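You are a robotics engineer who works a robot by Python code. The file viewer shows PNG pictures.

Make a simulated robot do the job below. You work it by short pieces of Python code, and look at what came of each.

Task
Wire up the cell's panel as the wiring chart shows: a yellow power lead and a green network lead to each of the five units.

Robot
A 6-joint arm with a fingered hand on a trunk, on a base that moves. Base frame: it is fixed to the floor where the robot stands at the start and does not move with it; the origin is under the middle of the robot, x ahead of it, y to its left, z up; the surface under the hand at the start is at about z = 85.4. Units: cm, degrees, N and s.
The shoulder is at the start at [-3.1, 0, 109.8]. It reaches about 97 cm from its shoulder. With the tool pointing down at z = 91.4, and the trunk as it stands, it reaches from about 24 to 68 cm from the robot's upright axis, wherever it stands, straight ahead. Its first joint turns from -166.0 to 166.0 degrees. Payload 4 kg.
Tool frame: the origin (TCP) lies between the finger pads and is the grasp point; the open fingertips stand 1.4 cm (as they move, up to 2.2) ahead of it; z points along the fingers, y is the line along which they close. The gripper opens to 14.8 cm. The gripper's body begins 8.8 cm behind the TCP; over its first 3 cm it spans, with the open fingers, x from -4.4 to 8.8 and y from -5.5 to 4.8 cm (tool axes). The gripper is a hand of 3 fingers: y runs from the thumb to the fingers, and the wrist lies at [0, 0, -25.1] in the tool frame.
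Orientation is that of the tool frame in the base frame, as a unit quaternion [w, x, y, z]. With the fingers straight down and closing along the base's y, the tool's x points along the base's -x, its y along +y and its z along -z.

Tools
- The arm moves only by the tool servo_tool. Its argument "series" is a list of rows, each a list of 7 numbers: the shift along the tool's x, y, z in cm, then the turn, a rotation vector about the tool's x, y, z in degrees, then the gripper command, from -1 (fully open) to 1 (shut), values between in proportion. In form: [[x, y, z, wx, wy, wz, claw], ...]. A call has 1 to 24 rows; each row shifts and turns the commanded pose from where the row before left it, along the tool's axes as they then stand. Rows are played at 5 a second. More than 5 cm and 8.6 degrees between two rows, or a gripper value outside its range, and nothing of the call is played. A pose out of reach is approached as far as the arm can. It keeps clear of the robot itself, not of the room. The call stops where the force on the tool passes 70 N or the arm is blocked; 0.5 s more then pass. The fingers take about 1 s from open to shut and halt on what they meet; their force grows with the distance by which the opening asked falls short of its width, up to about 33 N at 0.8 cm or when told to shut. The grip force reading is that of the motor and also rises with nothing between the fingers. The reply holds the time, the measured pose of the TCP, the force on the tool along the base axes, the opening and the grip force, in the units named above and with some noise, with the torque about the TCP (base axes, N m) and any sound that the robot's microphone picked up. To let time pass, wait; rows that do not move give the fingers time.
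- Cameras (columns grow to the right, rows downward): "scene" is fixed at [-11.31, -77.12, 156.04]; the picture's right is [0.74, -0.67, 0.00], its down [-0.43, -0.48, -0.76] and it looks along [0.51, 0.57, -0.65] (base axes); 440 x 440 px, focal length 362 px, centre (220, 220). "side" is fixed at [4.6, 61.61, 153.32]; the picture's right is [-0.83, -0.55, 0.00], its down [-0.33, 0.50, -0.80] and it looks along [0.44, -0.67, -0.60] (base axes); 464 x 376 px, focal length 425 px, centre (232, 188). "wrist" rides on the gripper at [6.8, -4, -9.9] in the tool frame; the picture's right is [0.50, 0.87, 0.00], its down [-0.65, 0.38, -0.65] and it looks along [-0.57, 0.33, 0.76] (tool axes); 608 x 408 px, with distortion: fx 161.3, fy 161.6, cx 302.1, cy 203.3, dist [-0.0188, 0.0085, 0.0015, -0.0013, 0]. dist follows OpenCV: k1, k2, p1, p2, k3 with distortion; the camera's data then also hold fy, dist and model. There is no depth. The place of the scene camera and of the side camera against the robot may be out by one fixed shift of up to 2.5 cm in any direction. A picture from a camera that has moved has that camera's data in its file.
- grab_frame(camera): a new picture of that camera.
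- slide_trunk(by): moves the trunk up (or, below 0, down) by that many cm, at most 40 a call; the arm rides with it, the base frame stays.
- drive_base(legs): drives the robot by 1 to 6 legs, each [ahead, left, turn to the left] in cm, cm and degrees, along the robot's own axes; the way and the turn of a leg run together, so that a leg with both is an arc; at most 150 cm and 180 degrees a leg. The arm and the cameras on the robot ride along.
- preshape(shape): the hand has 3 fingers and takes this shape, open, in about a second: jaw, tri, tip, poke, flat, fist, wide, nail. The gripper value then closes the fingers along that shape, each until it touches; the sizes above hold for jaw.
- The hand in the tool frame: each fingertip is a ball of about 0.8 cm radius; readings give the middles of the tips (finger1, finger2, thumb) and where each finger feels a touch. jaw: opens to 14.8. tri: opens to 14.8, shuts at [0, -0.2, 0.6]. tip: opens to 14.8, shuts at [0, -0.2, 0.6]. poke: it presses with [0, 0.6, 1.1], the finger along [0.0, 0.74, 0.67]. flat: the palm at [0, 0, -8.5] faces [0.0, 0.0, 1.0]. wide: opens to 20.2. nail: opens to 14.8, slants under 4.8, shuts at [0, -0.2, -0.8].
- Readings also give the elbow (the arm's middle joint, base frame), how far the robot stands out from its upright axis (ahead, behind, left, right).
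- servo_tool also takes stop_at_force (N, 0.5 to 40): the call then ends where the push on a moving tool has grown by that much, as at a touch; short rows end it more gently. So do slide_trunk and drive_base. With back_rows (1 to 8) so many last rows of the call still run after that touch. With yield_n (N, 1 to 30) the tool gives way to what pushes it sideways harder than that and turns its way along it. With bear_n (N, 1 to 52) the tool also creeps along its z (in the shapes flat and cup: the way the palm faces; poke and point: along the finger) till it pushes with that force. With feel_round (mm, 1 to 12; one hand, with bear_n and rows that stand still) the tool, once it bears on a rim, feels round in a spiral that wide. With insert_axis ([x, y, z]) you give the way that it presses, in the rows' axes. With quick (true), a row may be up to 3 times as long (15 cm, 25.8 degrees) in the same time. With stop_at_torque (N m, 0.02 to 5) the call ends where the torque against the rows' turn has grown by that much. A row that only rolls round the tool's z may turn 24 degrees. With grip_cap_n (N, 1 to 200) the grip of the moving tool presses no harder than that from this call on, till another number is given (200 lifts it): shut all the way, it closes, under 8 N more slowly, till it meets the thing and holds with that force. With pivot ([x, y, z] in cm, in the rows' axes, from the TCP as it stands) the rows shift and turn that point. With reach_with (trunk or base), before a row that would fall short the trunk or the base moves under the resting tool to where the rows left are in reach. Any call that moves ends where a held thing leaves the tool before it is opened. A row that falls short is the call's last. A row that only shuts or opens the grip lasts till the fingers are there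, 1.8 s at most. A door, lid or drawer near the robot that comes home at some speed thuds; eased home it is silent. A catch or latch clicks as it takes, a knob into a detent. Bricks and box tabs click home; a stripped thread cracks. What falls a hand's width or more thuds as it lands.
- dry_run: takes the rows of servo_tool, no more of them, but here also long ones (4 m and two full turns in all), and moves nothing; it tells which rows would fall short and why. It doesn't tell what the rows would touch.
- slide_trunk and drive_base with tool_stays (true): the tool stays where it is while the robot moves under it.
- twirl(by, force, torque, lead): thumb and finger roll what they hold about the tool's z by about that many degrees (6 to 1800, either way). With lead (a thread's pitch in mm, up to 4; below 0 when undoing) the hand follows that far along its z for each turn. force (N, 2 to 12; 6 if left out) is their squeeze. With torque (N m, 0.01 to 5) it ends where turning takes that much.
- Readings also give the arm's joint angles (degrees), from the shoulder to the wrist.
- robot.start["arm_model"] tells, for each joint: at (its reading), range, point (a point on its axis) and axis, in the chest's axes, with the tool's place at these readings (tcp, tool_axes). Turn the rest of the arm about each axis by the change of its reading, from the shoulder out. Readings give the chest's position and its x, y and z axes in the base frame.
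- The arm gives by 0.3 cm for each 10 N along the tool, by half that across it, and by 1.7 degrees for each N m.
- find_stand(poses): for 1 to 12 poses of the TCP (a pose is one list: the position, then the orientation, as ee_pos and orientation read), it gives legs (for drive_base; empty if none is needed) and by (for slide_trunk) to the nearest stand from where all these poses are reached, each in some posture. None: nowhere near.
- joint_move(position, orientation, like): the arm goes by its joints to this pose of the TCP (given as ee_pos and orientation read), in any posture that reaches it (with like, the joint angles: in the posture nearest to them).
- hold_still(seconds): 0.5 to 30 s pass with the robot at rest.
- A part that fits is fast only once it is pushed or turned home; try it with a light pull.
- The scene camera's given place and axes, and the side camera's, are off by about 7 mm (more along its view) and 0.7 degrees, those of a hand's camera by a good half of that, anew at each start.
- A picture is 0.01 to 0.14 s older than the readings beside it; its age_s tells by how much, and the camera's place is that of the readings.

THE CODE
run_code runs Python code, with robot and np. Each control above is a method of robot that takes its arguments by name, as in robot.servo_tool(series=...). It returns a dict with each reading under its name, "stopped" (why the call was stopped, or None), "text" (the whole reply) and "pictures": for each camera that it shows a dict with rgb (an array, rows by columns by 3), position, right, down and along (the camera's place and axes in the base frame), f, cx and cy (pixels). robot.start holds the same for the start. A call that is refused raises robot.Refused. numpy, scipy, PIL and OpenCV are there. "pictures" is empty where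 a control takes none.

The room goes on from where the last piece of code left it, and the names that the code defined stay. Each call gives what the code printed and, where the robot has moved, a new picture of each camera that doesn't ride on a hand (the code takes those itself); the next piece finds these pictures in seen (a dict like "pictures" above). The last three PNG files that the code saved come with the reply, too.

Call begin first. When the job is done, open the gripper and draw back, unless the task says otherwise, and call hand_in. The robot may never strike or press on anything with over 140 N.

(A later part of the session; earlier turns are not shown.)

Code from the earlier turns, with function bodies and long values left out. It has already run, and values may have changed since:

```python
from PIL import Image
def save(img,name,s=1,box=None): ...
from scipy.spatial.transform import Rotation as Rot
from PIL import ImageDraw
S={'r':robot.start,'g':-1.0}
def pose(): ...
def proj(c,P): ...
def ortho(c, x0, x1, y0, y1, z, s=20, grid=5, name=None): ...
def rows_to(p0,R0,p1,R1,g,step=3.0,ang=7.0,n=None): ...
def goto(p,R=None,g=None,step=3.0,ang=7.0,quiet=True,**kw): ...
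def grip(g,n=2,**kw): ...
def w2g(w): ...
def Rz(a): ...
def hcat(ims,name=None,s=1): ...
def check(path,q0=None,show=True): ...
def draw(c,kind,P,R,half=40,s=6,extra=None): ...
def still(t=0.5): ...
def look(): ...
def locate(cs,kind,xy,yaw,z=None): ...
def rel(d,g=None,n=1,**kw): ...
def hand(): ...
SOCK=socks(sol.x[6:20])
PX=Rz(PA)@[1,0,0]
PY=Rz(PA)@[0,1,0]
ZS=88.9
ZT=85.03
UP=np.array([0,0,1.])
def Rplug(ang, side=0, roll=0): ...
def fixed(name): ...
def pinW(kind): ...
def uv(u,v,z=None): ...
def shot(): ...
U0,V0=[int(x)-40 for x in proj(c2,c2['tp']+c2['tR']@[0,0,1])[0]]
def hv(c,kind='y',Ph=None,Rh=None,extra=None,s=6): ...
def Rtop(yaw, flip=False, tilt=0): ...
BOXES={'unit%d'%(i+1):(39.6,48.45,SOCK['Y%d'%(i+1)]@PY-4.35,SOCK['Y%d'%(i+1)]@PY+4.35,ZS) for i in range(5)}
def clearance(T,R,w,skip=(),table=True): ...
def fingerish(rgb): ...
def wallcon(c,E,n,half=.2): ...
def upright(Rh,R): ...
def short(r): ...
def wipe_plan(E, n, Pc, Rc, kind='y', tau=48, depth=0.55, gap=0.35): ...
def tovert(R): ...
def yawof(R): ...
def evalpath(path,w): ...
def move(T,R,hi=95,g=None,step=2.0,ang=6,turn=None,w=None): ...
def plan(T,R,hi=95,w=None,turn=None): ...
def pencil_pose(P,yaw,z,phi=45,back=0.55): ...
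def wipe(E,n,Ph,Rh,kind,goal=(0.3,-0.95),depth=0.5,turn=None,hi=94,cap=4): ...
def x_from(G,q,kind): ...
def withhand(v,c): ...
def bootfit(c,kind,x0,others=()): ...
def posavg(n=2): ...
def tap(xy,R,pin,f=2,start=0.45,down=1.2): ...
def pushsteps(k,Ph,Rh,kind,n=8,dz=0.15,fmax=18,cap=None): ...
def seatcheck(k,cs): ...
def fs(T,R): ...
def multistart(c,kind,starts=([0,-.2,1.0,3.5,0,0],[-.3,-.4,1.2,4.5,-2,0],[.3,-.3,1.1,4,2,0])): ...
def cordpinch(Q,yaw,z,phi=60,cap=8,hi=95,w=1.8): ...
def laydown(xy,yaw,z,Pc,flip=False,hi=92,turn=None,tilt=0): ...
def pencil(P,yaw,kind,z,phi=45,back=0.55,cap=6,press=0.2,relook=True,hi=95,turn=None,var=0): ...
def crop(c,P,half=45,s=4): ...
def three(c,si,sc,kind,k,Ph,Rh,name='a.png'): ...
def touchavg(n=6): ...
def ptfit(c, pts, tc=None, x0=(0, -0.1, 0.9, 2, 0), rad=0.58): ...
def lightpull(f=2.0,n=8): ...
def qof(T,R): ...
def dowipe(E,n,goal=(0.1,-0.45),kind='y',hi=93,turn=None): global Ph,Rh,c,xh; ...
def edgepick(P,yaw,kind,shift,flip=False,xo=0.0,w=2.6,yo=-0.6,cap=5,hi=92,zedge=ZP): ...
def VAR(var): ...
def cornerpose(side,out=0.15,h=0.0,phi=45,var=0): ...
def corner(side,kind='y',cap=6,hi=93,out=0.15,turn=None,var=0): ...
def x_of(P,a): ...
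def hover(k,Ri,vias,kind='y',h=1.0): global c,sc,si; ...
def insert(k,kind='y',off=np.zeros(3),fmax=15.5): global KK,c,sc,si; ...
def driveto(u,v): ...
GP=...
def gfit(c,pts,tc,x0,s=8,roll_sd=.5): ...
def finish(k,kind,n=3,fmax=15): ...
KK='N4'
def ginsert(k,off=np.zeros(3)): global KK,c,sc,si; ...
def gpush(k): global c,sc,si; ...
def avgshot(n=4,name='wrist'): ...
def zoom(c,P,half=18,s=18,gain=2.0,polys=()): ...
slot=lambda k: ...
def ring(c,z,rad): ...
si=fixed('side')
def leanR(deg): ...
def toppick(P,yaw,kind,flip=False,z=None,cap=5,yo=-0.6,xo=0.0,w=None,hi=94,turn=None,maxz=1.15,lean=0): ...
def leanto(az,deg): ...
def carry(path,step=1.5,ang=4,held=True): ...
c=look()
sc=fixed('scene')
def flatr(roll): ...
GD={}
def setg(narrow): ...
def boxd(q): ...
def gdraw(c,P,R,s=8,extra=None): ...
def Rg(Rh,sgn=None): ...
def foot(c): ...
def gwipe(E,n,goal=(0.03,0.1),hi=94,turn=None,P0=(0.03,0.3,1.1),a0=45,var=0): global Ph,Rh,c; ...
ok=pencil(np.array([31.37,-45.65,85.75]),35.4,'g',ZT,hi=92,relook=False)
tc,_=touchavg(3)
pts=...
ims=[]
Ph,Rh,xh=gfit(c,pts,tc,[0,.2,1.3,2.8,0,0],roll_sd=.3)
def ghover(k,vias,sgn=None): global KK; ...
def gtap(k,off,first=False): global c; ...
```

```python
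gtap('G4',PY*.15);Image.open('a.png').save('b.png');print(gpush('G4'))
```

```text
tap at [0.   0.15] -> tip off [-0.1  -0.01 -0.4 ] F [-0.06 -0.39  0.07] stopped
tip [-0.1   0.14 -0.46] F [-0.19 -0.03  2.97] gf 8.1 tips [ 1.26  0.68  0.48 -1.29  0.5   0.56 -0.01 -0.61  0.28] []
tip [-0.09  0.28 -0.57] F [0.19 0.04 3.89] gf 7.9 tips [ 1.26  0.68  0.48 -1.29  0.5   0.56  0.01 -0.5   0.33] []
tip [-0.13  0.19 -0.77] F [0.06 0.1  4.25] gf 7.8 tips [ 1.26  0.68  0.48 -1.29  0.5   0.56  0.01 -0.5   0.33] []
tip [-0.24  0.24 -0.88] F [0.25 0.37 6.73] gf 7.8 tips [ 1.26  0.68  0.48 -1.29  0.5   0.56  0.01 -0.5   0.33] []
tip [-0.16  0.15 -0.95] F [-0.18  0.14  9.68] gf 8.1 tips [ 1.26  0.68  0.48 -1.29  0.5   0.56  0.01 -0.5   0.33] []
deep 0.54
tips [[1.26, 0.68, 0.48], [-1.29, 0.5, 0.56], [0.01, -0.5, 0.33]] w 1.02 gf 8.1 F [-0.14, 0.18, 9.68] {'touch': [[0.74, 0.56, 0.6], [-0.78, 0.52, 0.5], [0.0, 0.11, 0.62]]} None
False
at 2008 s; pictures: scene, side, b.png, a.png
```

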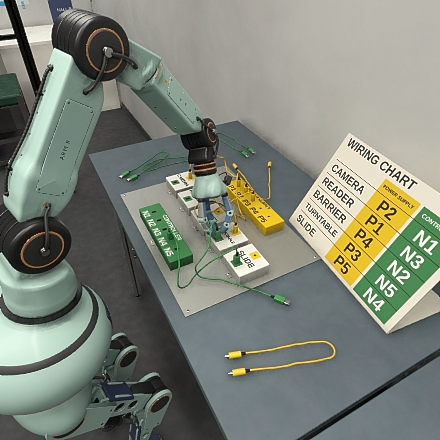

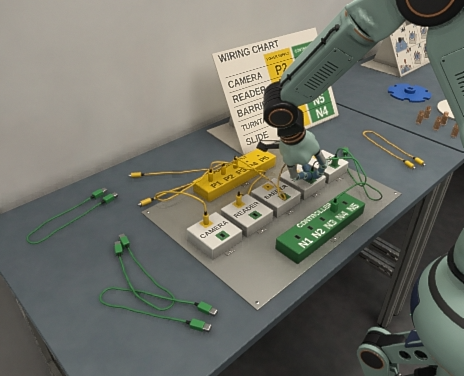

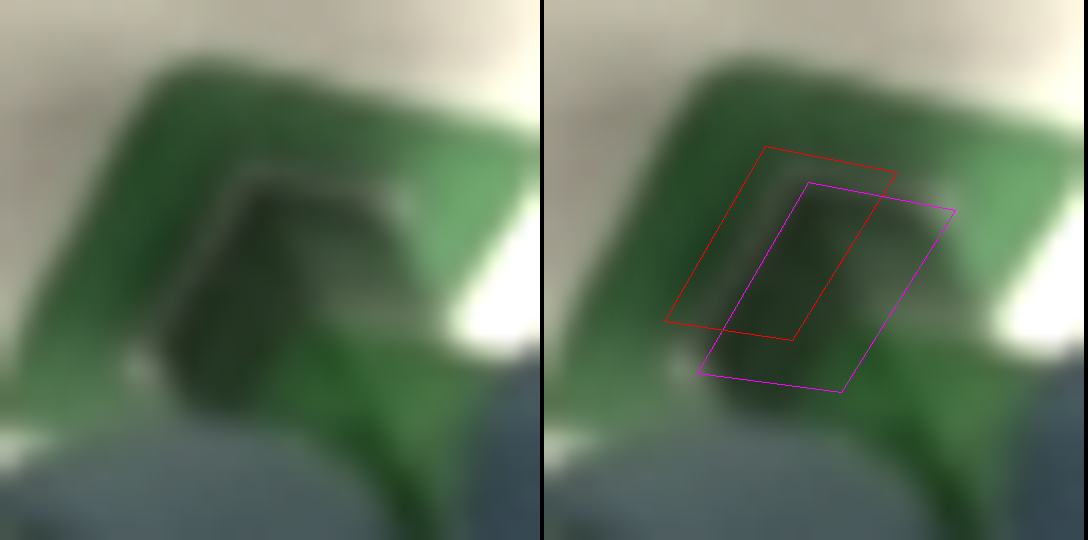

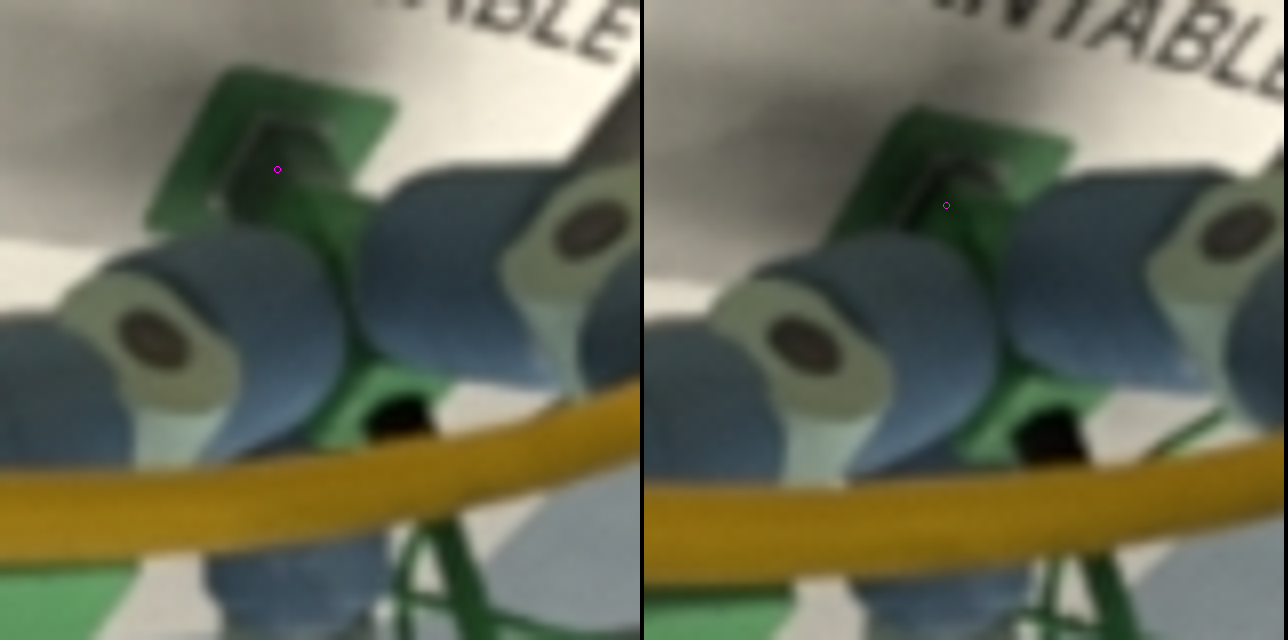

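```python
def gpush2(k):
    global c,si,sc
    F=np.array(S['r']['mean force']);rel(F*[1,1,0]*.025);h=pushsteps(k,Ph,Rh,'g',n=7,dz=.18,fmax=18,cap=12)
    if h and 'snap' in h[0]:
        c,si,sc=finish(k,'g');return True
    c=shot();hand();hv(c,s=8,extra=[SOCK[k]]).save('a.png');return False
def gpush(k):
    global c,si,sc
    ct=shot();h=pushsteps(k,Ph,Rh,'g',n=6,dz=.2,fmax=8,cap=8);deep=SOCK[k][2]-pinW('g')[2];print('deep %.2f'%deep)
    if h and 'snap' in h[0]: c,si,sc=finish(k,'g');return True
    if deep>0.68: return gpush2(k)
    c=shot();hand();hcat([hv(ct,s=8,extra=[SOCK[k]]),hv(c,s=8,extra=[SOCK[k]])],'a.png');return False
print(gpush2('G4'))
ortho(sc,10,55,-66,-10,ZT+.4,15).save('b.png')
```

```text
tip [-0.12  0.26 -0.99] F [-0.19  1.09 11.38] gf 12.3 tips [ 1.26  0.68  0.48 -1.29  0.5   0.56  0.04 -0.39  0.3 ] []
tip [-0.05  0.14 -1.31] F [0.12 0.88 8.94] gf 11.8 tips [ 1.26  0.68  0.48 -1.29  0.5   0.56  0.04 -0.39  0.3 ] []
tip [-0.07  0.21 -1.6 ] F [-0.53  1.65 10.79] gf 12.0 tips [ 1.26  0.68  0.48 -1.29  0.5   0.56  0.04 -0.39  0.3 ] ['heard: snap']
tip [-0.06  0.24 -1.63] F [ 0.15  0.92 13.08] gf 11.9 tips [ 1.27  0.74  0.48 -1.29  0.5   0.56  0.   -0.31  0.27] []
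tip [-0.13  0.27 -1.77] F [ 0.94  0.93 15.99] gf 11.9 tips [ 1.2   0.72  0.53 -1.29  0.5   0.56  0.   -0.31  0.27] []
pull F [0.13, 0.45, -3.18] after 4 steps
True
at 2021 s; pictures: scene, side, a.png, b.png
```

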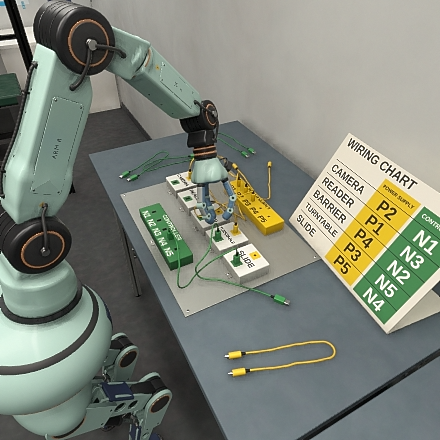

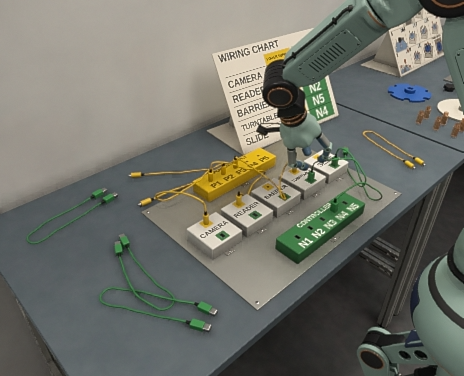

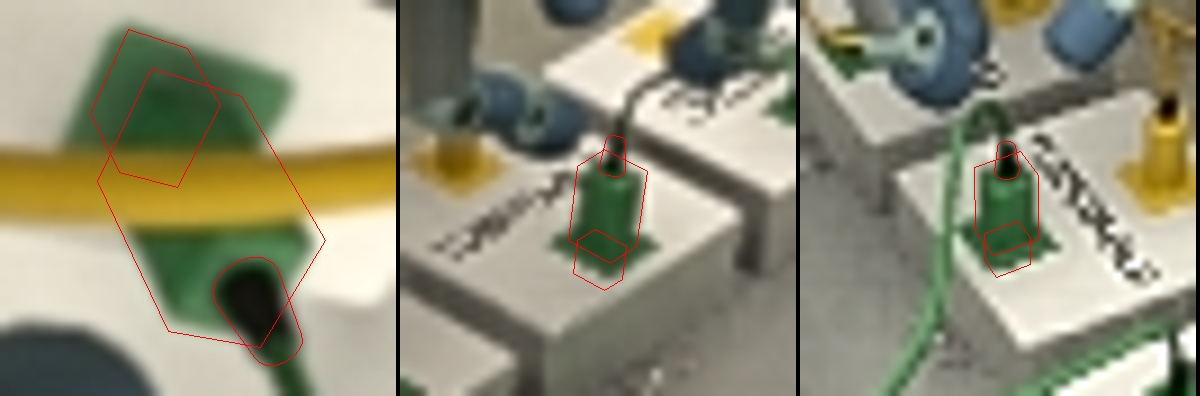

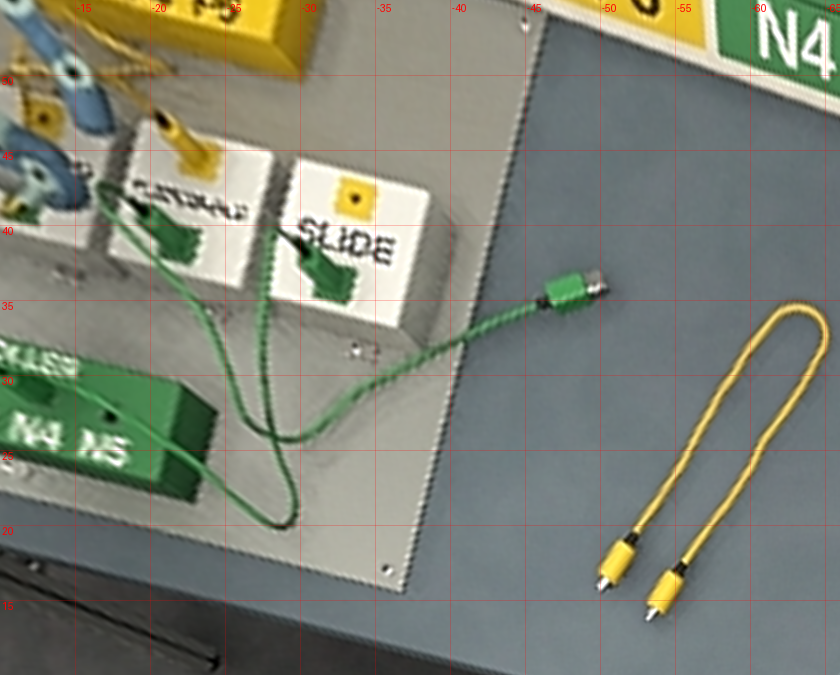

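```python
P,yaw=locate([sc],'g',(35.5,-47.8),-80,ZT)
T,R=pencil_pose(P,yaw,ZT);print(clearance(T,R,2.7,table=False),qof(T,R))
rel(UP*5,None,2);move(T+UP*8,R,103,g=w2g(6),w=6);c=look();P,yaw=locate([c,fixed('scene')],'g',P,yaw,ZT);draw(c,'g',P,Rz(yaw),40,5).save('d.png')
ok=pencil(P,yaw,'g',ZT,hi=92);print(ok)
if ok: print(gwipe(uv(48.45,-26.5,ZS),-PX,goal=(0.03,0.1),hi=95))
```

```text
plug [ 35.3  -47.96  85.61] yaw -72.5 rms 0.121
[(-0.7, 'unit5', 'f2.2'), (0.3, 'G5', 'body')] (array([  25.,   25.,    0.,  129., -118.,   32.,  -18.]), np.float64(0.0), 18)
plug [ 35.27 -48.06  85.61] yaw -69.9 rms 0.138
clear [(-0.6, 'unit5', 'f2.2'), (0.6, 'G5', 'body')]
plug [ 35.27 -48.15  85.61] yaw -71.3 rms 0.084
down [0.71 0.8  2.74] [[1.27, 1.18, 1.52], [-1.23, 1.17, 1.46], None]
tips [[1.28, 0.58, 0.54], [-1.23, 0.65, 0.5], [0.05, -0.7, 0.41]] w 1.03 gf 5.8 F [0.21, 0.17, -0.04] {'touch': [[0.77, 0.78, 0.55], [-0.67, 0.53, 0.53], [-0.04, -0.15, 0.84]]} None
True
wipe dist 1.53 [(1.04, 'unit5', 'f3.0tip'), (3.79, 'G5', 'f3.2')]
tips [[1.4, 0.63, 0.56], [-1.37, 0.52, 0.58], [-0.09, -0.56, 0.33]] w 0.72 gf 3.6 F [0.67, 0.06, 0.13] {'touch': [[0.78, 0.65, 0.6], [-0.75, 0.58, 0.57], None]} None
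tips [[1.31, 0.5, 0.52], [-1.26, 0.57, 0.49], [0.02, -0.41, 0.26]] w 0.79 gf 8.8 F [-0.14, -0.1, 0.1] {'touch': [[0.8, 0.5, 0.58], [-0.67, 0.44, 0.48], [0.06, 0.28, 0.64]]} None
True
at 2072 s; pictures: scene, side, a.png, b.png, c.png
```

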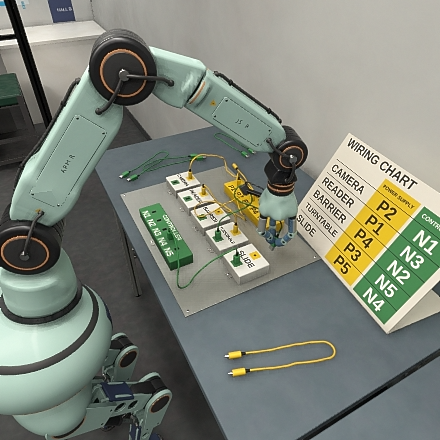

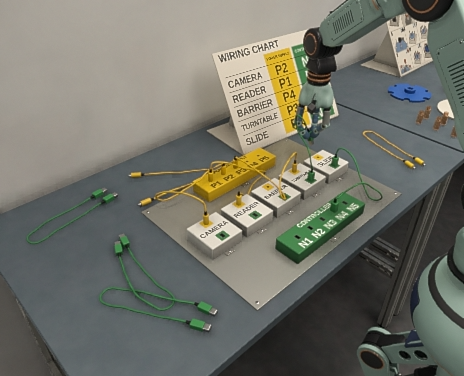

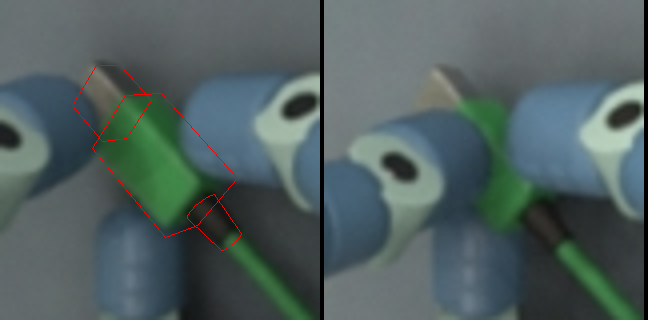

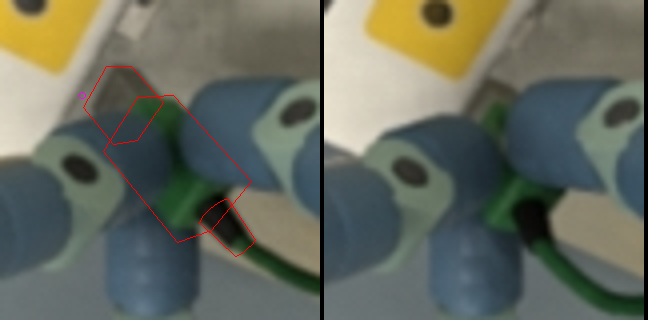

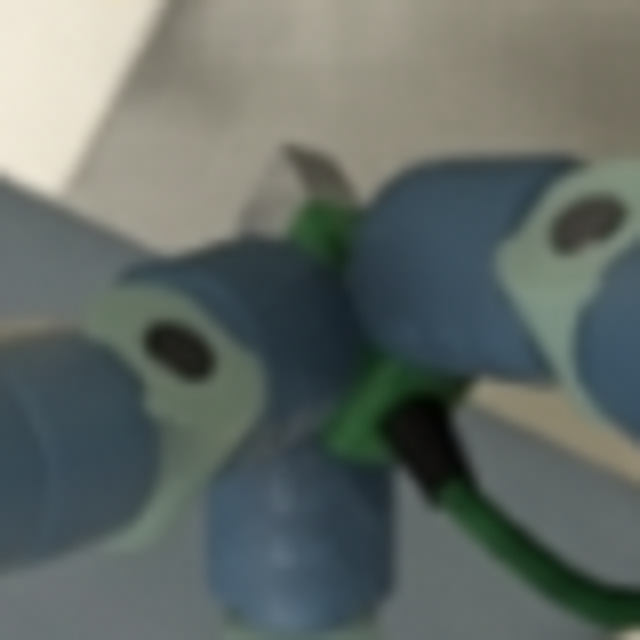

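```python
tc,_=touchavg(3);Ph,Rh,xh=gfit(c,dict(tFR=(286,145),tBR=(335,160),tFL=(240,220),rTL=(326,452),rTR=(385,362),boot=(452,487)),tc,[0,.4,1.3,2.2,0,0],roll_sd=.3)
KK='N5';Ri=Rg(Rh,-1);print(Ri[:,1]@PY);T=SOCK[KK]-Ri@(Ph+2.45*Rh[:,0]);print(clearance(T-UP*1.5,Ri,1.3),qof(T,Ri))
R0=pose()[1];p0=pose()[0]
path=[(p0+UP*9,R0),([33,-27,102],Ri),(T+PX*2+UP*4,Ri),(T+PX*1.5+UP*1.2,Ri)];print(check(path))
```

```text
gfit [-0.02  0.48  1.39 21.51 -3.16 -1.93] res [-0.56 -0.34  0.79 -0.29  0.04  0.37  0.53  0.62  1.84 -1.27 -0.74 -0.12  2.07  0.7  -1.06 -0.64] tip [-0.16 -0.42  3.67]
0.9291477876915945
[(0.17, 'ctl', 'f3.0tip'), (3.07, 'N4', 'f1.0tip')] (array([  32.,    4.,    0.,  137.,   36.,   46., -134.]), np.float64(0.0), 10)
[ 42.8 -38.3 103.4] [ 29.  17.   0.  89.   5.  65. -17.] margin 50 err 0.00 j6min 65
[ 33 -27 102] [  34.    5.    0.  114.   27.   65. -122.] margin 33 err 0.00 j6min 60
[ 27.3 -21.9  96.5] [  31.    1.    0.  132.   32.   53. -127.] margin 15 err 0.00 j6min 53
[ 26.8 -21.7  93.7] [  31.    4.    0.  134.   34.   48. -131.] margin 13 err 0.00 j6min 48
True
at 2074 s; pictures: scene, side
```

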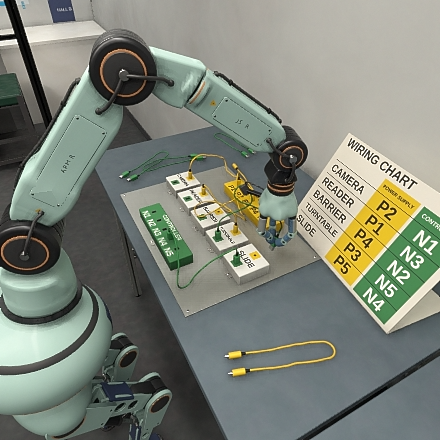

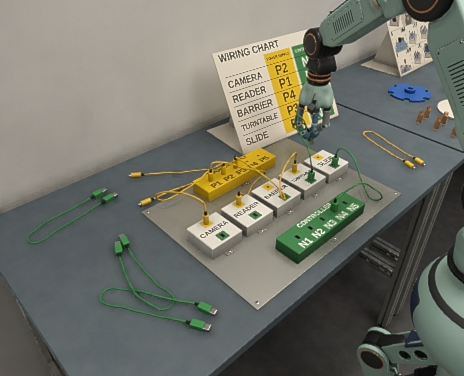

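```python
ok=carry(path);goto(T+UP*.8,Ri,step=.5,stop_at_force=3);still();hand();gtap('N5',-PY*.1,first=True)
sc=fixed('scene');save(sc['rgb'],'b.png',4,(130,170,300,330))
```

```text
tips [[1.31, 0.5, 0.52], [-1.26, 0.57, 0.49], [0.02, -0.41, 0.26]] w 0.79 gf 8.3 F [-0.01, -0.2, 0.0] {'touch': [[0.8, 0.49, 0.49], [-0.69, 0.41, 0.49], [0.07, 0.22, 0.56]]} None
tap at [ 0.  -0.1] -> tip off [-0.01 -0.2  -0.42] F [0.3  0.41 0.15] stopped
at 2092 s; pictures: scene, side, a.png, b.png
```

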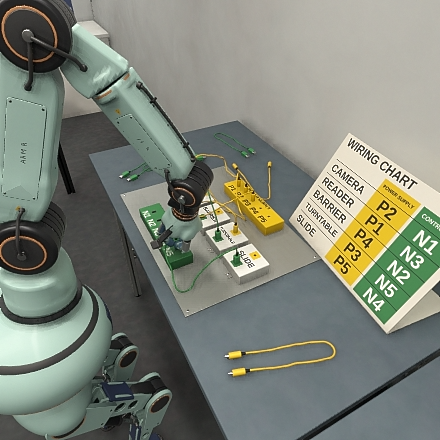

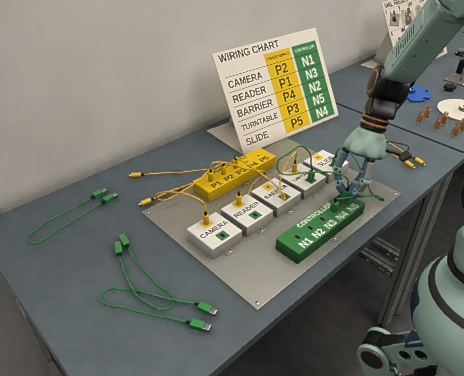

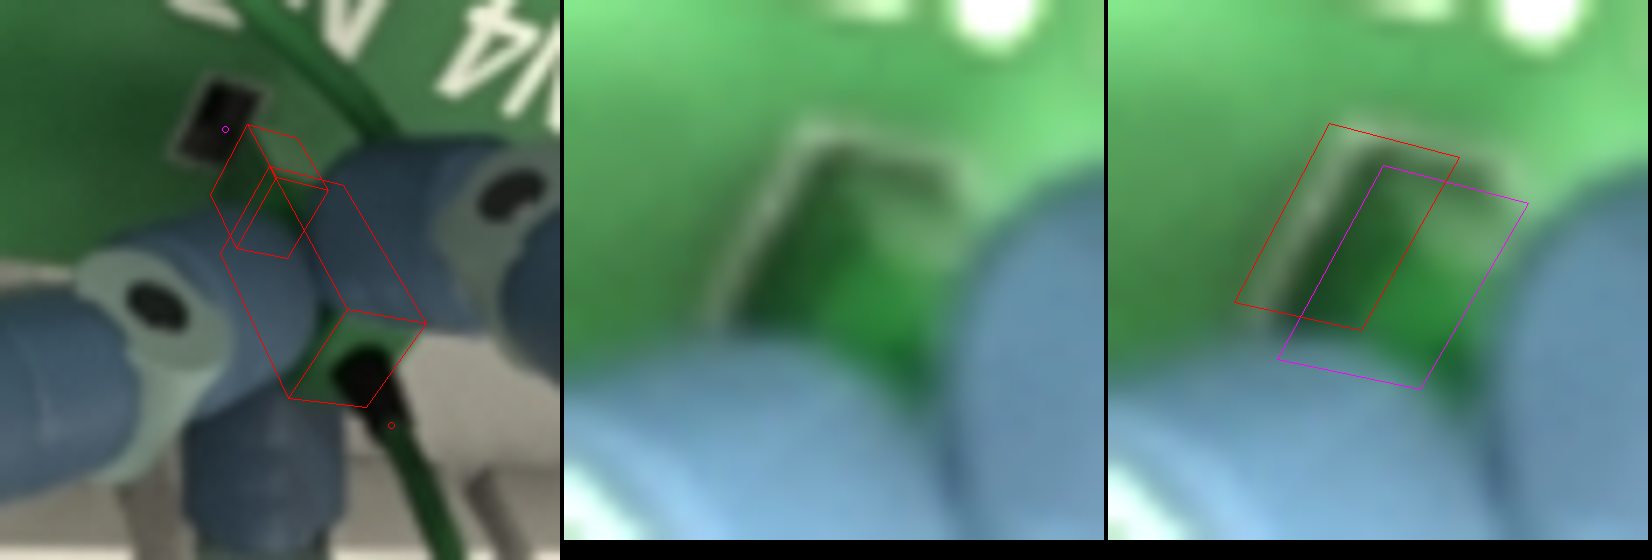

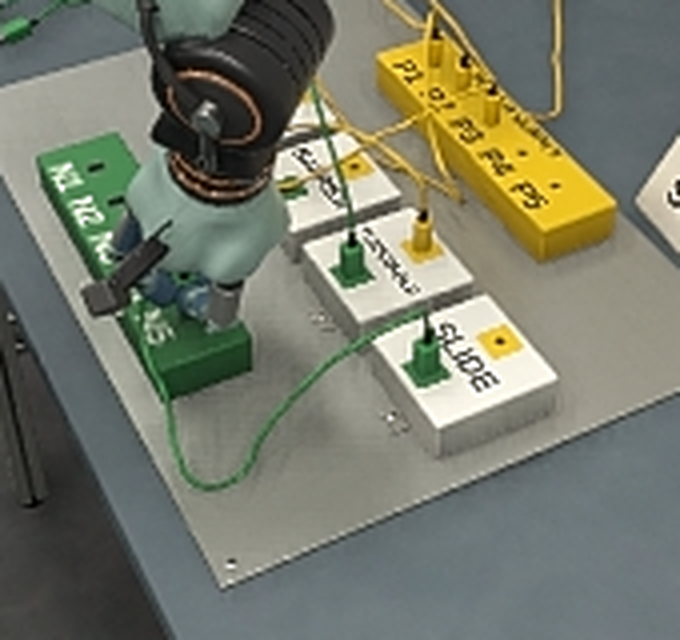

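```python
print(gpush('N5'))
```

```text
tip [ 0.02 -0.26 -0.46] F [ 0.11 -0.1   2.92] gf 8.6 tips [ 1.33  0.5   0.51 -1.36  0.55  0.54  0.02 -0.41  0.26] []
tip [ 0.04 -0.25 -0.59] F [-0.08 -0.11  3.16] gf 7.9 tips [ 1.33  0.5   0.51 -1.36  0.55  0.54  0.02 -0.41  0.26] []
tip [ 0.14 -0.27 -0.69] F [-0.08 -0.81  4.27] gf 7.7 tips [ 1.37  0.47  0.5  -1.36  0.55  0.54 -0.02 -0.31  0.22] []
tip [ 0.06 -0.18 -0.87] F [-0.25 -0.38  6.39] gf 7.9 tips [ 1.32  0.45  0.43 -1.36  0.55  0.54 -0.02 -0.31  0.22] []
tip [ 0.05 -0.21 -0.97] F [ 0.39 -1.11  9.44] gf 7.7 tips [ 1.32  0.45  0.43 -1.18  0.5   0.51 -0.02 -0.31  0.22] []
deep 0.97
tip [ 0.02 -0.32 -1.18] F [ 0.22 -1.37 11.27] gf 12.2 tips [ 1.32  0.45  0.43 -1.18  0.5   0.51  0.01 -0.22  0.24] []
tip [ 0.11 -0.35 -1.37] F [-0.09 -0.09  9.85] gf 12.3 tips [ 1.32  0.45  0.43 -1.18  0.5   0.51  0.01 -0.22  0.24] ['heard: snap']
tip [-0.02 -0.25 -1.47] F [-0.81 -0.78 11.82] gf 12.3 tips [ 1.32  0.45  0.43 -1.18  0.5   0.51  0.01 -0.22  0.24] []
tip [-0.01 -0.21 -1.6 ] F [-1.08 -0.37 14.97] gf 12.7 tips [ 1.32  0.45  0.43 -1.2   0.62  0.49  0.01 -0.22  0.24] []
tip [ 0.03 -0.22 -1.72] F [-1.77 -1.2  17.43] gf 12.2 tips [ 1.32  0.45  0.43 -1.2   0.62  0.49 -0.01 -0.15  0.24] []
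pull F [-0.02, 0.3, -2.73] after 4 steps
True
at 2111 s; pictures: scene, side, a.png
```

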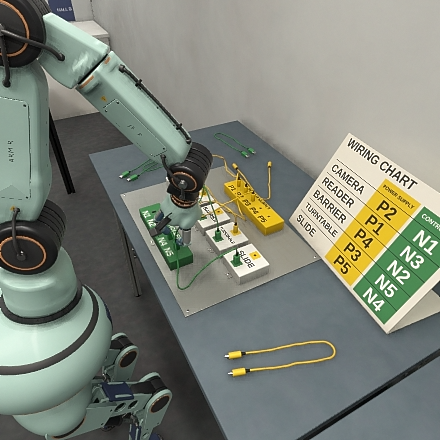

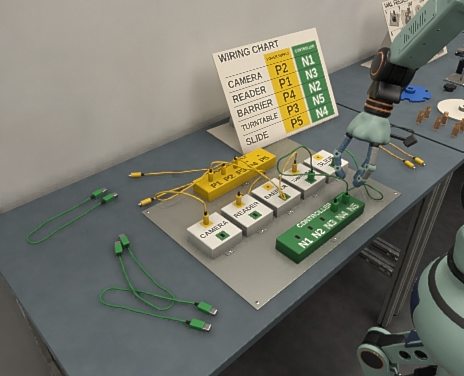

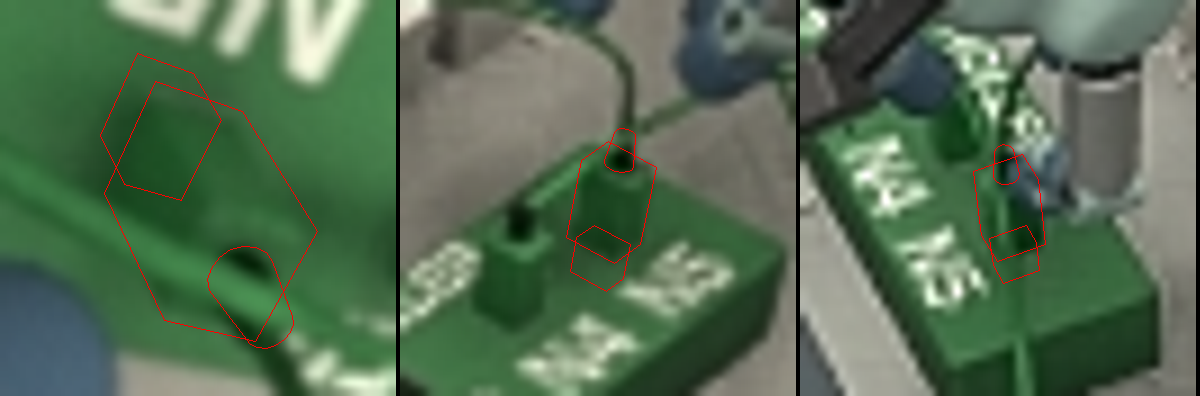

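```python
p0,R0=pose();goto(p0+UP*6-PY*2,R0,g=w2g(5),step=1.5);goto([32,-32,114],Rtop(165),step=2);still();sc=fixed('scene');si=fixed('side')
hcat([Image.fromarray(sc['rgb']).crop((120,140,320,330)).resize((800,760),Image.BICUBIC),Image.fromarray(si['rgb']).crop((180,110,410,290)).resize((920,720),Image.BICUBIC)],'a.png')
```

```text
at 2115 s; pictures: scene, side, a.png
```

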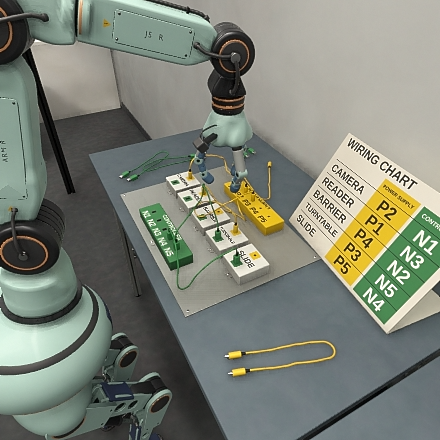

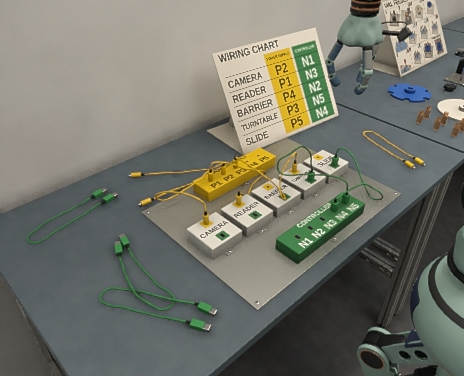

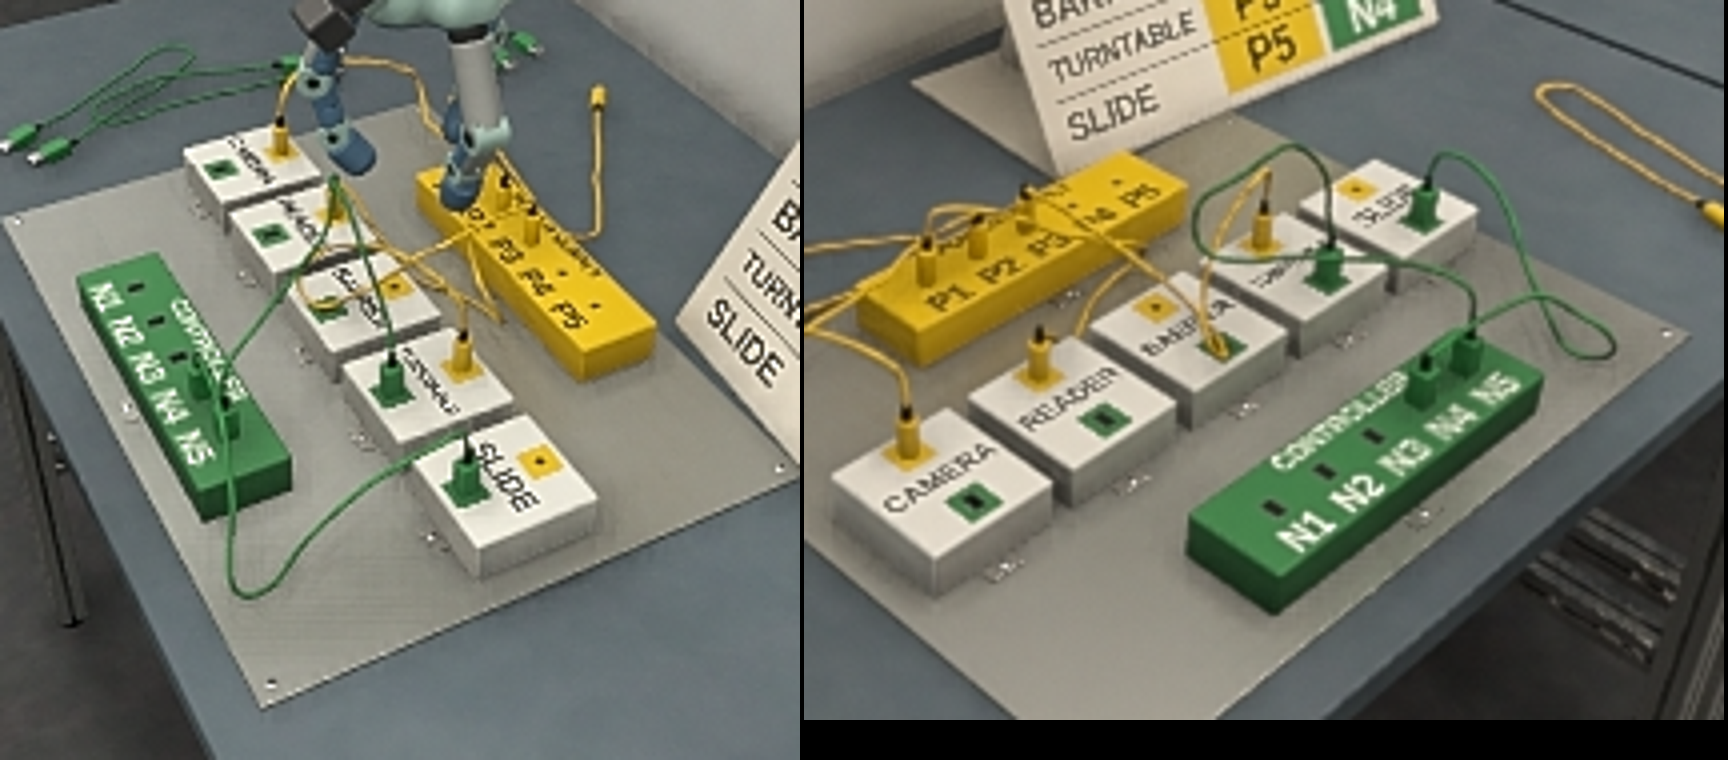

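```python
goto([45,-25,114],Rtop(120));driveto(4.5,0)
move([66,1,95],Rtop(72),hi=112,g=w2g(7),w=7);c=look();si=fixed('side')
P,yaw=locate([c,si],'y',(69.4,2.8),72,ZT);print(P@PX,P@PY)
ok=toppick(P,yaw,'y',z=ZT,hi=92,cap=6);print(ok);c=shot();hcat([hv(S['c0'],s=5),hv(c,s=5)],'a.png')
path=[([72,0,100],Rtop(72)),([76,-3,117],leanto(-5,30)@Rtop(72)),([77,-5,133],leanto(-5,50)@Rtop(72)),([72,-5,143],leanto(-5,55)@Rtop(72)),([56,-21,143],leanto(-22,45)@Rtop(72)),([46,-34,143],leanto(-40,45)@Rtop(72)),([40,-44,134],leanto(-50,35)@Rtop(76))]
print(check(path))
rows=[];p0,R0=pose()
for p_,R_ in path:
    rows+=rows_to(p0,R0,p_,R_,1,n=3);p0,R0=np.array(p_,float),R_
print(robot.dry_run(series=rows)['text'][:900])
```

```text
base [3.97, -0.89, 0.5] uv 4.066821802122949 0.11815426262919951 None
plug [69.    2.22 85.63] yaw 69.3 rms 0.200
66.31412936392697 19.190003320704932
down [0.84 0.92 0.89] None
tips [[1.03, 0.73, 0.47], [-1.05, 0.86, 0.51], [-0.01, -1.68, 0.54]] w 1.27 gf 4.2 F [0.14, 0.04, -0.14] {'touch': [[0.93, 0.07, 0.72], [-0.76, 0.19, 0.77], [0.15, -0.96, 0.88]]} None
True
[ 72   0 100] [-0. 61.  0. 12. -0. 96. 19.] margin 10 err 0.54 j6min 96
[ 76  -3 117] [  1.  63.   0. -18.  -2.  96.  16.] margin -20 err 0.00 j6min 96
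[ 77  -5 133] [  3.  51.   0. -14.  -1.  83.  15.] margin -20 err 0.00 j6min 83
[ 72  -5 143] [  3.  41.   0. -10.  -1.  85.  15.] margin -12 err 0.00 j6min 85
[ 56 -21 143] [ 25.  44.   0. -32.   5. 114.  -1.] margin -34 err 0.00 j6min 102
[ 46 -34 143] [ 45.  47.   0. -39.   8. 119. -16.] margin -41 err 0.00 j6min 118
[ 40 -44 134] [ 56.  58.   0. -43.  12. 124. -29.] margin -45 err 0.00 j6min 124
False
would fall short: row 3 (row 3: the arm is stretched; short by 2.4 cm and 0.0 degrees; another posture of the arm reaches the last pose; with reach_with the robot looks for a place from which the rows are in reach)
fingertips at the last pose, as now bent (base frame): [[41.2, -43.6, 133.6], [40.6, -45.4, 134.3], [38.9, -44.2, 132.8]]
at 2134 s; pictures: scene, side, a.png
```

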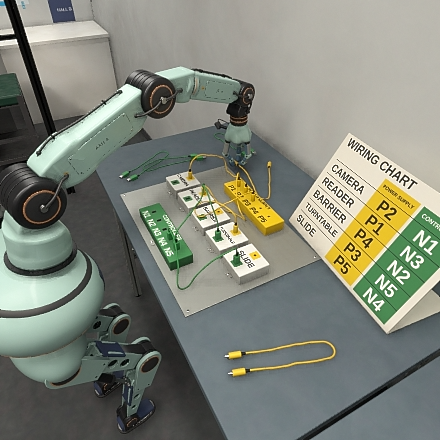

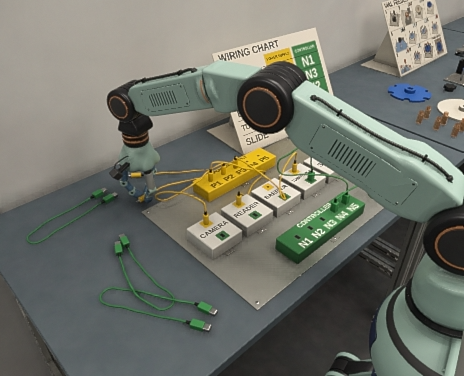

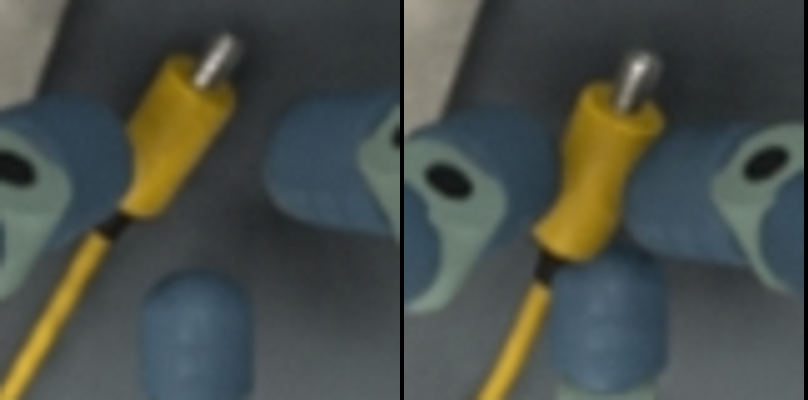

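```python
path=[([71,0,100],leanto(-5,15)@Rtop(72)),([75,-3,117],leanto(-5,35)@Rtop(72)),([76,-5,133],leanto(-5,55)@Rtop(72)),([71,-5,143],leanto(-5,58)@Rtop(72)),([56,-21,143],leanto(-22,45)@Rtop(72)),([46,-34,143],leanto(-40,45)@Rtop(72)),([40,-44,134],leanto(-50,35)@Rtop(76))]
def dry(path):
    rows=[];p0,R0=pose()
    for p_,R_ in path:
        rows+=rows_to(p0,R0,p_,R_,1,n=3);p0,R0=np.array(p_,float),R_
    t=robot.dry_run(series=rows)['text'].split('\n')[0];print(t);return 'would fall short' not in t
if check(path) and dry(path):
    ok=carry(path[:4]);still(2);hand()
```

```text
[ 71   0 100] [-1. 36.  0. 61. -2. 58. 20.] margin 57 err 0.00 j6min 58
[ 75  -3 117] [ 1. 26.  0. 57. -3. 52. 18.] margin 55 err 0.00 j6min 52
[ 76  -5 133] [ 3. 19.  0. 54. -2. 43. 17.] margin 52 err 0.00 j6min 43
[ 71  -5 143] [ 3. 13.  0. 47. -2. 52. 16.] margin 45 err 0.00 j6min 52
[ 56 -21 143] [25.  2.  0. 56.  5. 68. -4.] margin 47 err 0.00 j6min 60
[ 46 -34 143] [ 45.  -2.   0.  63.   8.  67. -23.] margin 47 err 0.00 j6min 67
[ 40 -44 134] [ 56.   5.   0.  67.  11.  67. -40.] margin 48 err 0.00 j6min 67
every row is in reach
tips [[0.91, 0.57, 0.42], [-0.83, 0.57, 0.51], [0.03, -1.55, 0.64]] w 1.33 gf 3.9 F [0.1, -0.09, -0.38] {'touch': [[0.88, 0.15, 0.73], [-0.72, 0.16, 1.0], [0.12, -0.96, 0.74]]} None
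at 2147 s; pictures: scene, side
```

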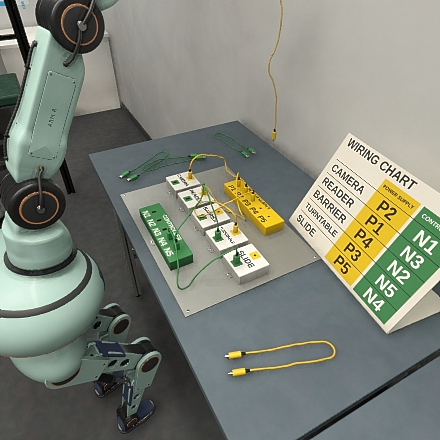

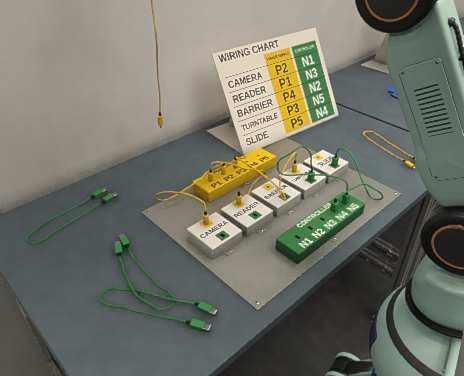

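```python
ok=carry(path[4:6]+[([40,-46,137],leanto(-50,35)@Rtop(76))],step=2)
if ok: ok=carry([([40,-46,127],leanto(-50,28)@Rtop(76)),([38.5,-51,122],leanto(-55,22)@Rtop(76)),([36,-60,110],leanto(-60,15)@Rtop(76))],step=1.6)
hand()
```

```text
goto: err 21.97 cm 19.5 deg pos [71.22, -5.15, 142.9] F [-0.5, -0.2, 1.1] w 0.01 gf 5.3 q [3.7, 13.3, 0.0, 46.7, -1.5, 52.6, 15.3] stop: stopped in row 2: the held thing left the tool; the commanded pose is now the measured one
STOP at [ 71.22  -5.15 142.9 ] eading: [4.0, -0.84, 0.5]
stands out: [69.0, 30.1, 35.5, 26.0]
chest position: [-2.0, -1.16, 108.09]
chest axes: [[0.9858, 0.0076, -0.1677], [-0.0078, 1.0, -0.0004], [0.1677, 0.0017, 0.9858]]
heard: thud, thud
stopped in row 2: the held thing left the tool; the commanded pose is now the measured one
tips [[0.61, 0.34, 0.65], [-0.62, 0.32, 0.68], [0.03, -0.68, 0.56]] w 0.01 gf 5.3 F [-0.5, -0.2, 1.1] {} stopped in row 2: the held thing left the tool; the commanded pose is now the measured one
at 2150 s; pictures: scene, side
```

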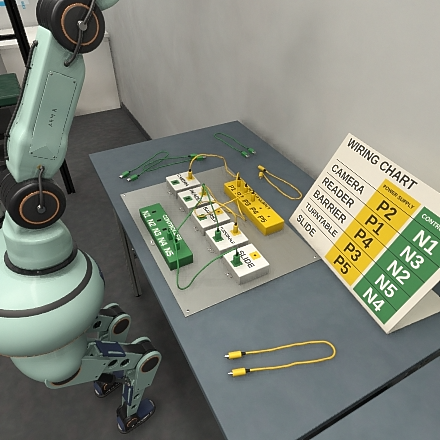

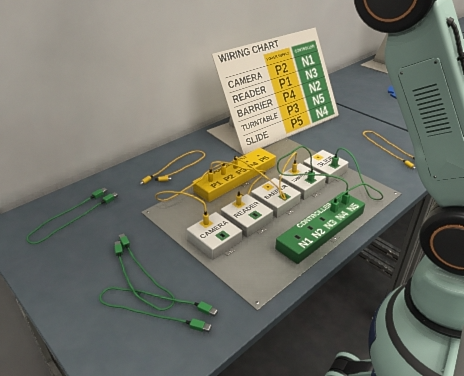

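```python
carry([([70,-8,120],leanto(-5,35)@Rtop(72))],step=2.5,held=False);grip(w2g(12),2);carry([([68,-10,100],leanto(-5,20)@Rtop(72))],step=2.5,held=False);c=look();si=fixed('side')
hcat([ortho(c,55,90,-32,10,ZT+.4,19),ortho(si,55,90,-32,10,ZT+.4,19)],'a.png')
```

```text
at 2157 s; pictures: scene, side, a.png
```

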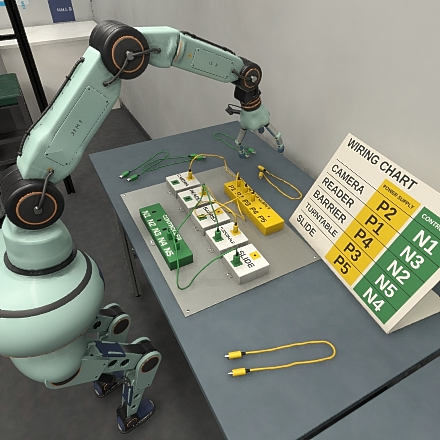

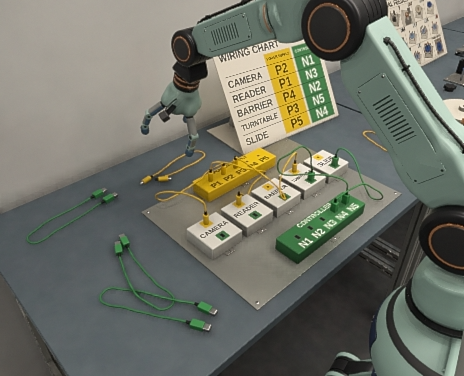

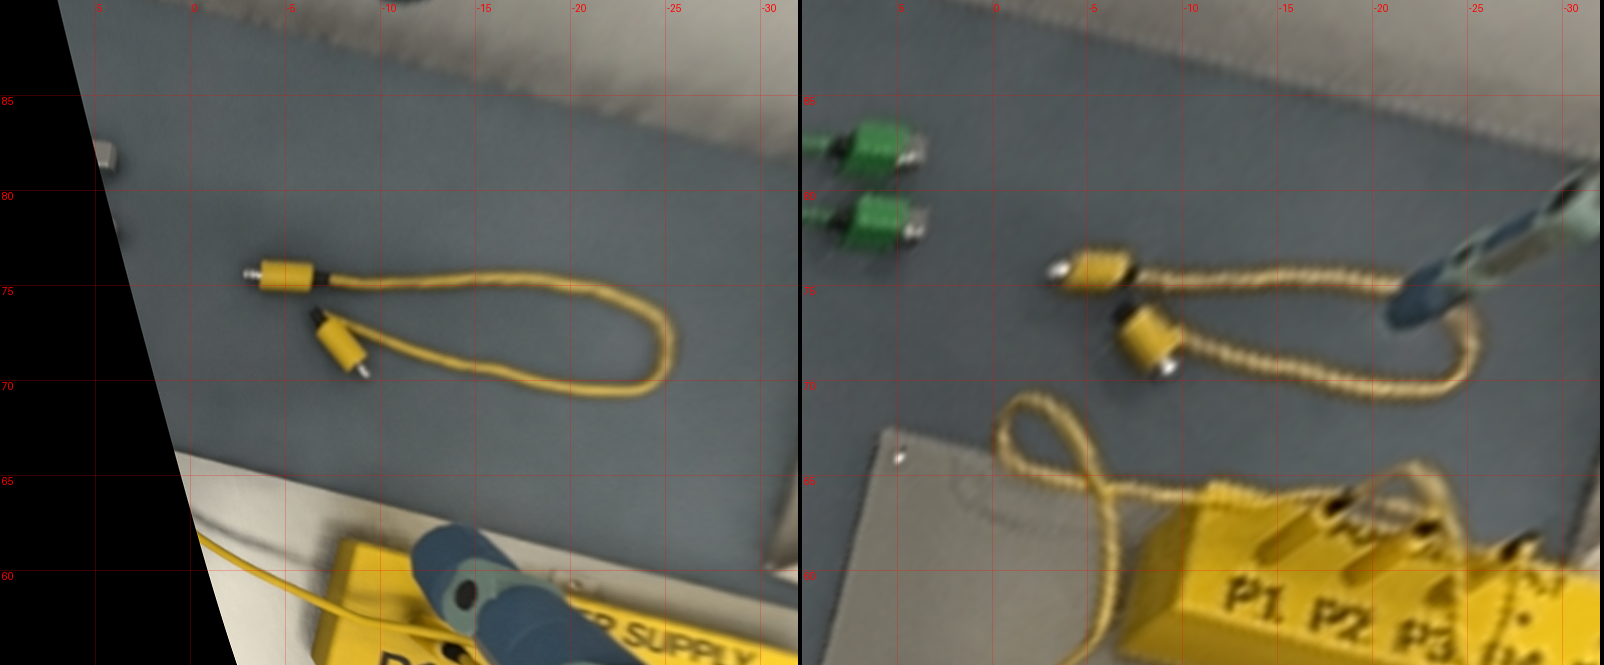

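```python
goto([55,-8,112],Rtop(90),g=w2g(7));driveto(4,18);driveto(10,18)
move([73,-5,94],Rtop(90),hi=110,w=7);c=look();P,yaw=locate([c],'y',(75.4,-5.1),90,ZT);im=draw(c,'y',P,Rz(yaw),50,4)
ok=toppick(P,yaw,'y',z=ZT,hi=92,cap=5,xo=0.1);print(ok);c=shot();hcat([im,hv(S['c0'],s=5),hv(c,s=5)],'a.png')
path=[(uv(71.5,20,88.6),Rtop(90)),(uv(70.5,32,88.6),Rtop(90)),(uv(70,41,88.6),Rtop(110)),(uv(68,43,88.6),Rtop(165)),(uv(66.5,39,88.6),Rtop(215)),(uv(67.5,24,88.6),Rtop(235))]
print(check(path))
```

```text
base [8.51, 15.93, 0.1] uv 4.311663312503792 17.53837391207089 None
base [14.64, 14.94, -0.1] uv 10.496259834963785 18.093140398419674 None
plug [75.36 -5.12 85.63] yaw 85.9 rms 0.190
down [0.79 0.87 0.82] [None, [-1.73, 0.88, 1.45], None]
tips [[1.04, 0.7, 0.45], [-1.15, 0.81, 0.46], [-0.01, -1.61, 0.6]] w 1.51 gf 5.3 F [0.22, -0.14, -0.26] {'touch': [[0.91, 0.03, 0.68], [-0.98, 0.16, 0.71], [0.05, -1.01, 0.77]]} None
True
[74.2  1.7 88.6] [ 12.  44.   0.  64.   2.  62. -13.] margin 53 err 0.00 j6min 62
[76.2 13.6 88.6] [ 1. 45.  0. 62.  0. 63. -1.] margin 52 err 0.00 j6min 63
[78.  22.4 88.6] [ -7.  50.   0.  53.  -1.  68. -13.] margin 47 err 0.00 j6min 68
[76.5 24.9 88.6] [ -9.  48.   0.  58.  -2.  65. -66.] margin 48 err 0.00 j6min 65
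[74.1 21.4 88.6] [  -6.   42.    0.   68.   -1.   60. -119.] margin 52 err 0.00 j6min 60
[71.3  6.6 88.6] [   8.   38.    0.   76.    2.   56. -154.] margin 18 err 0.00 j6min 56
True
at 2175 s; pictures: scene, side, a.png
```

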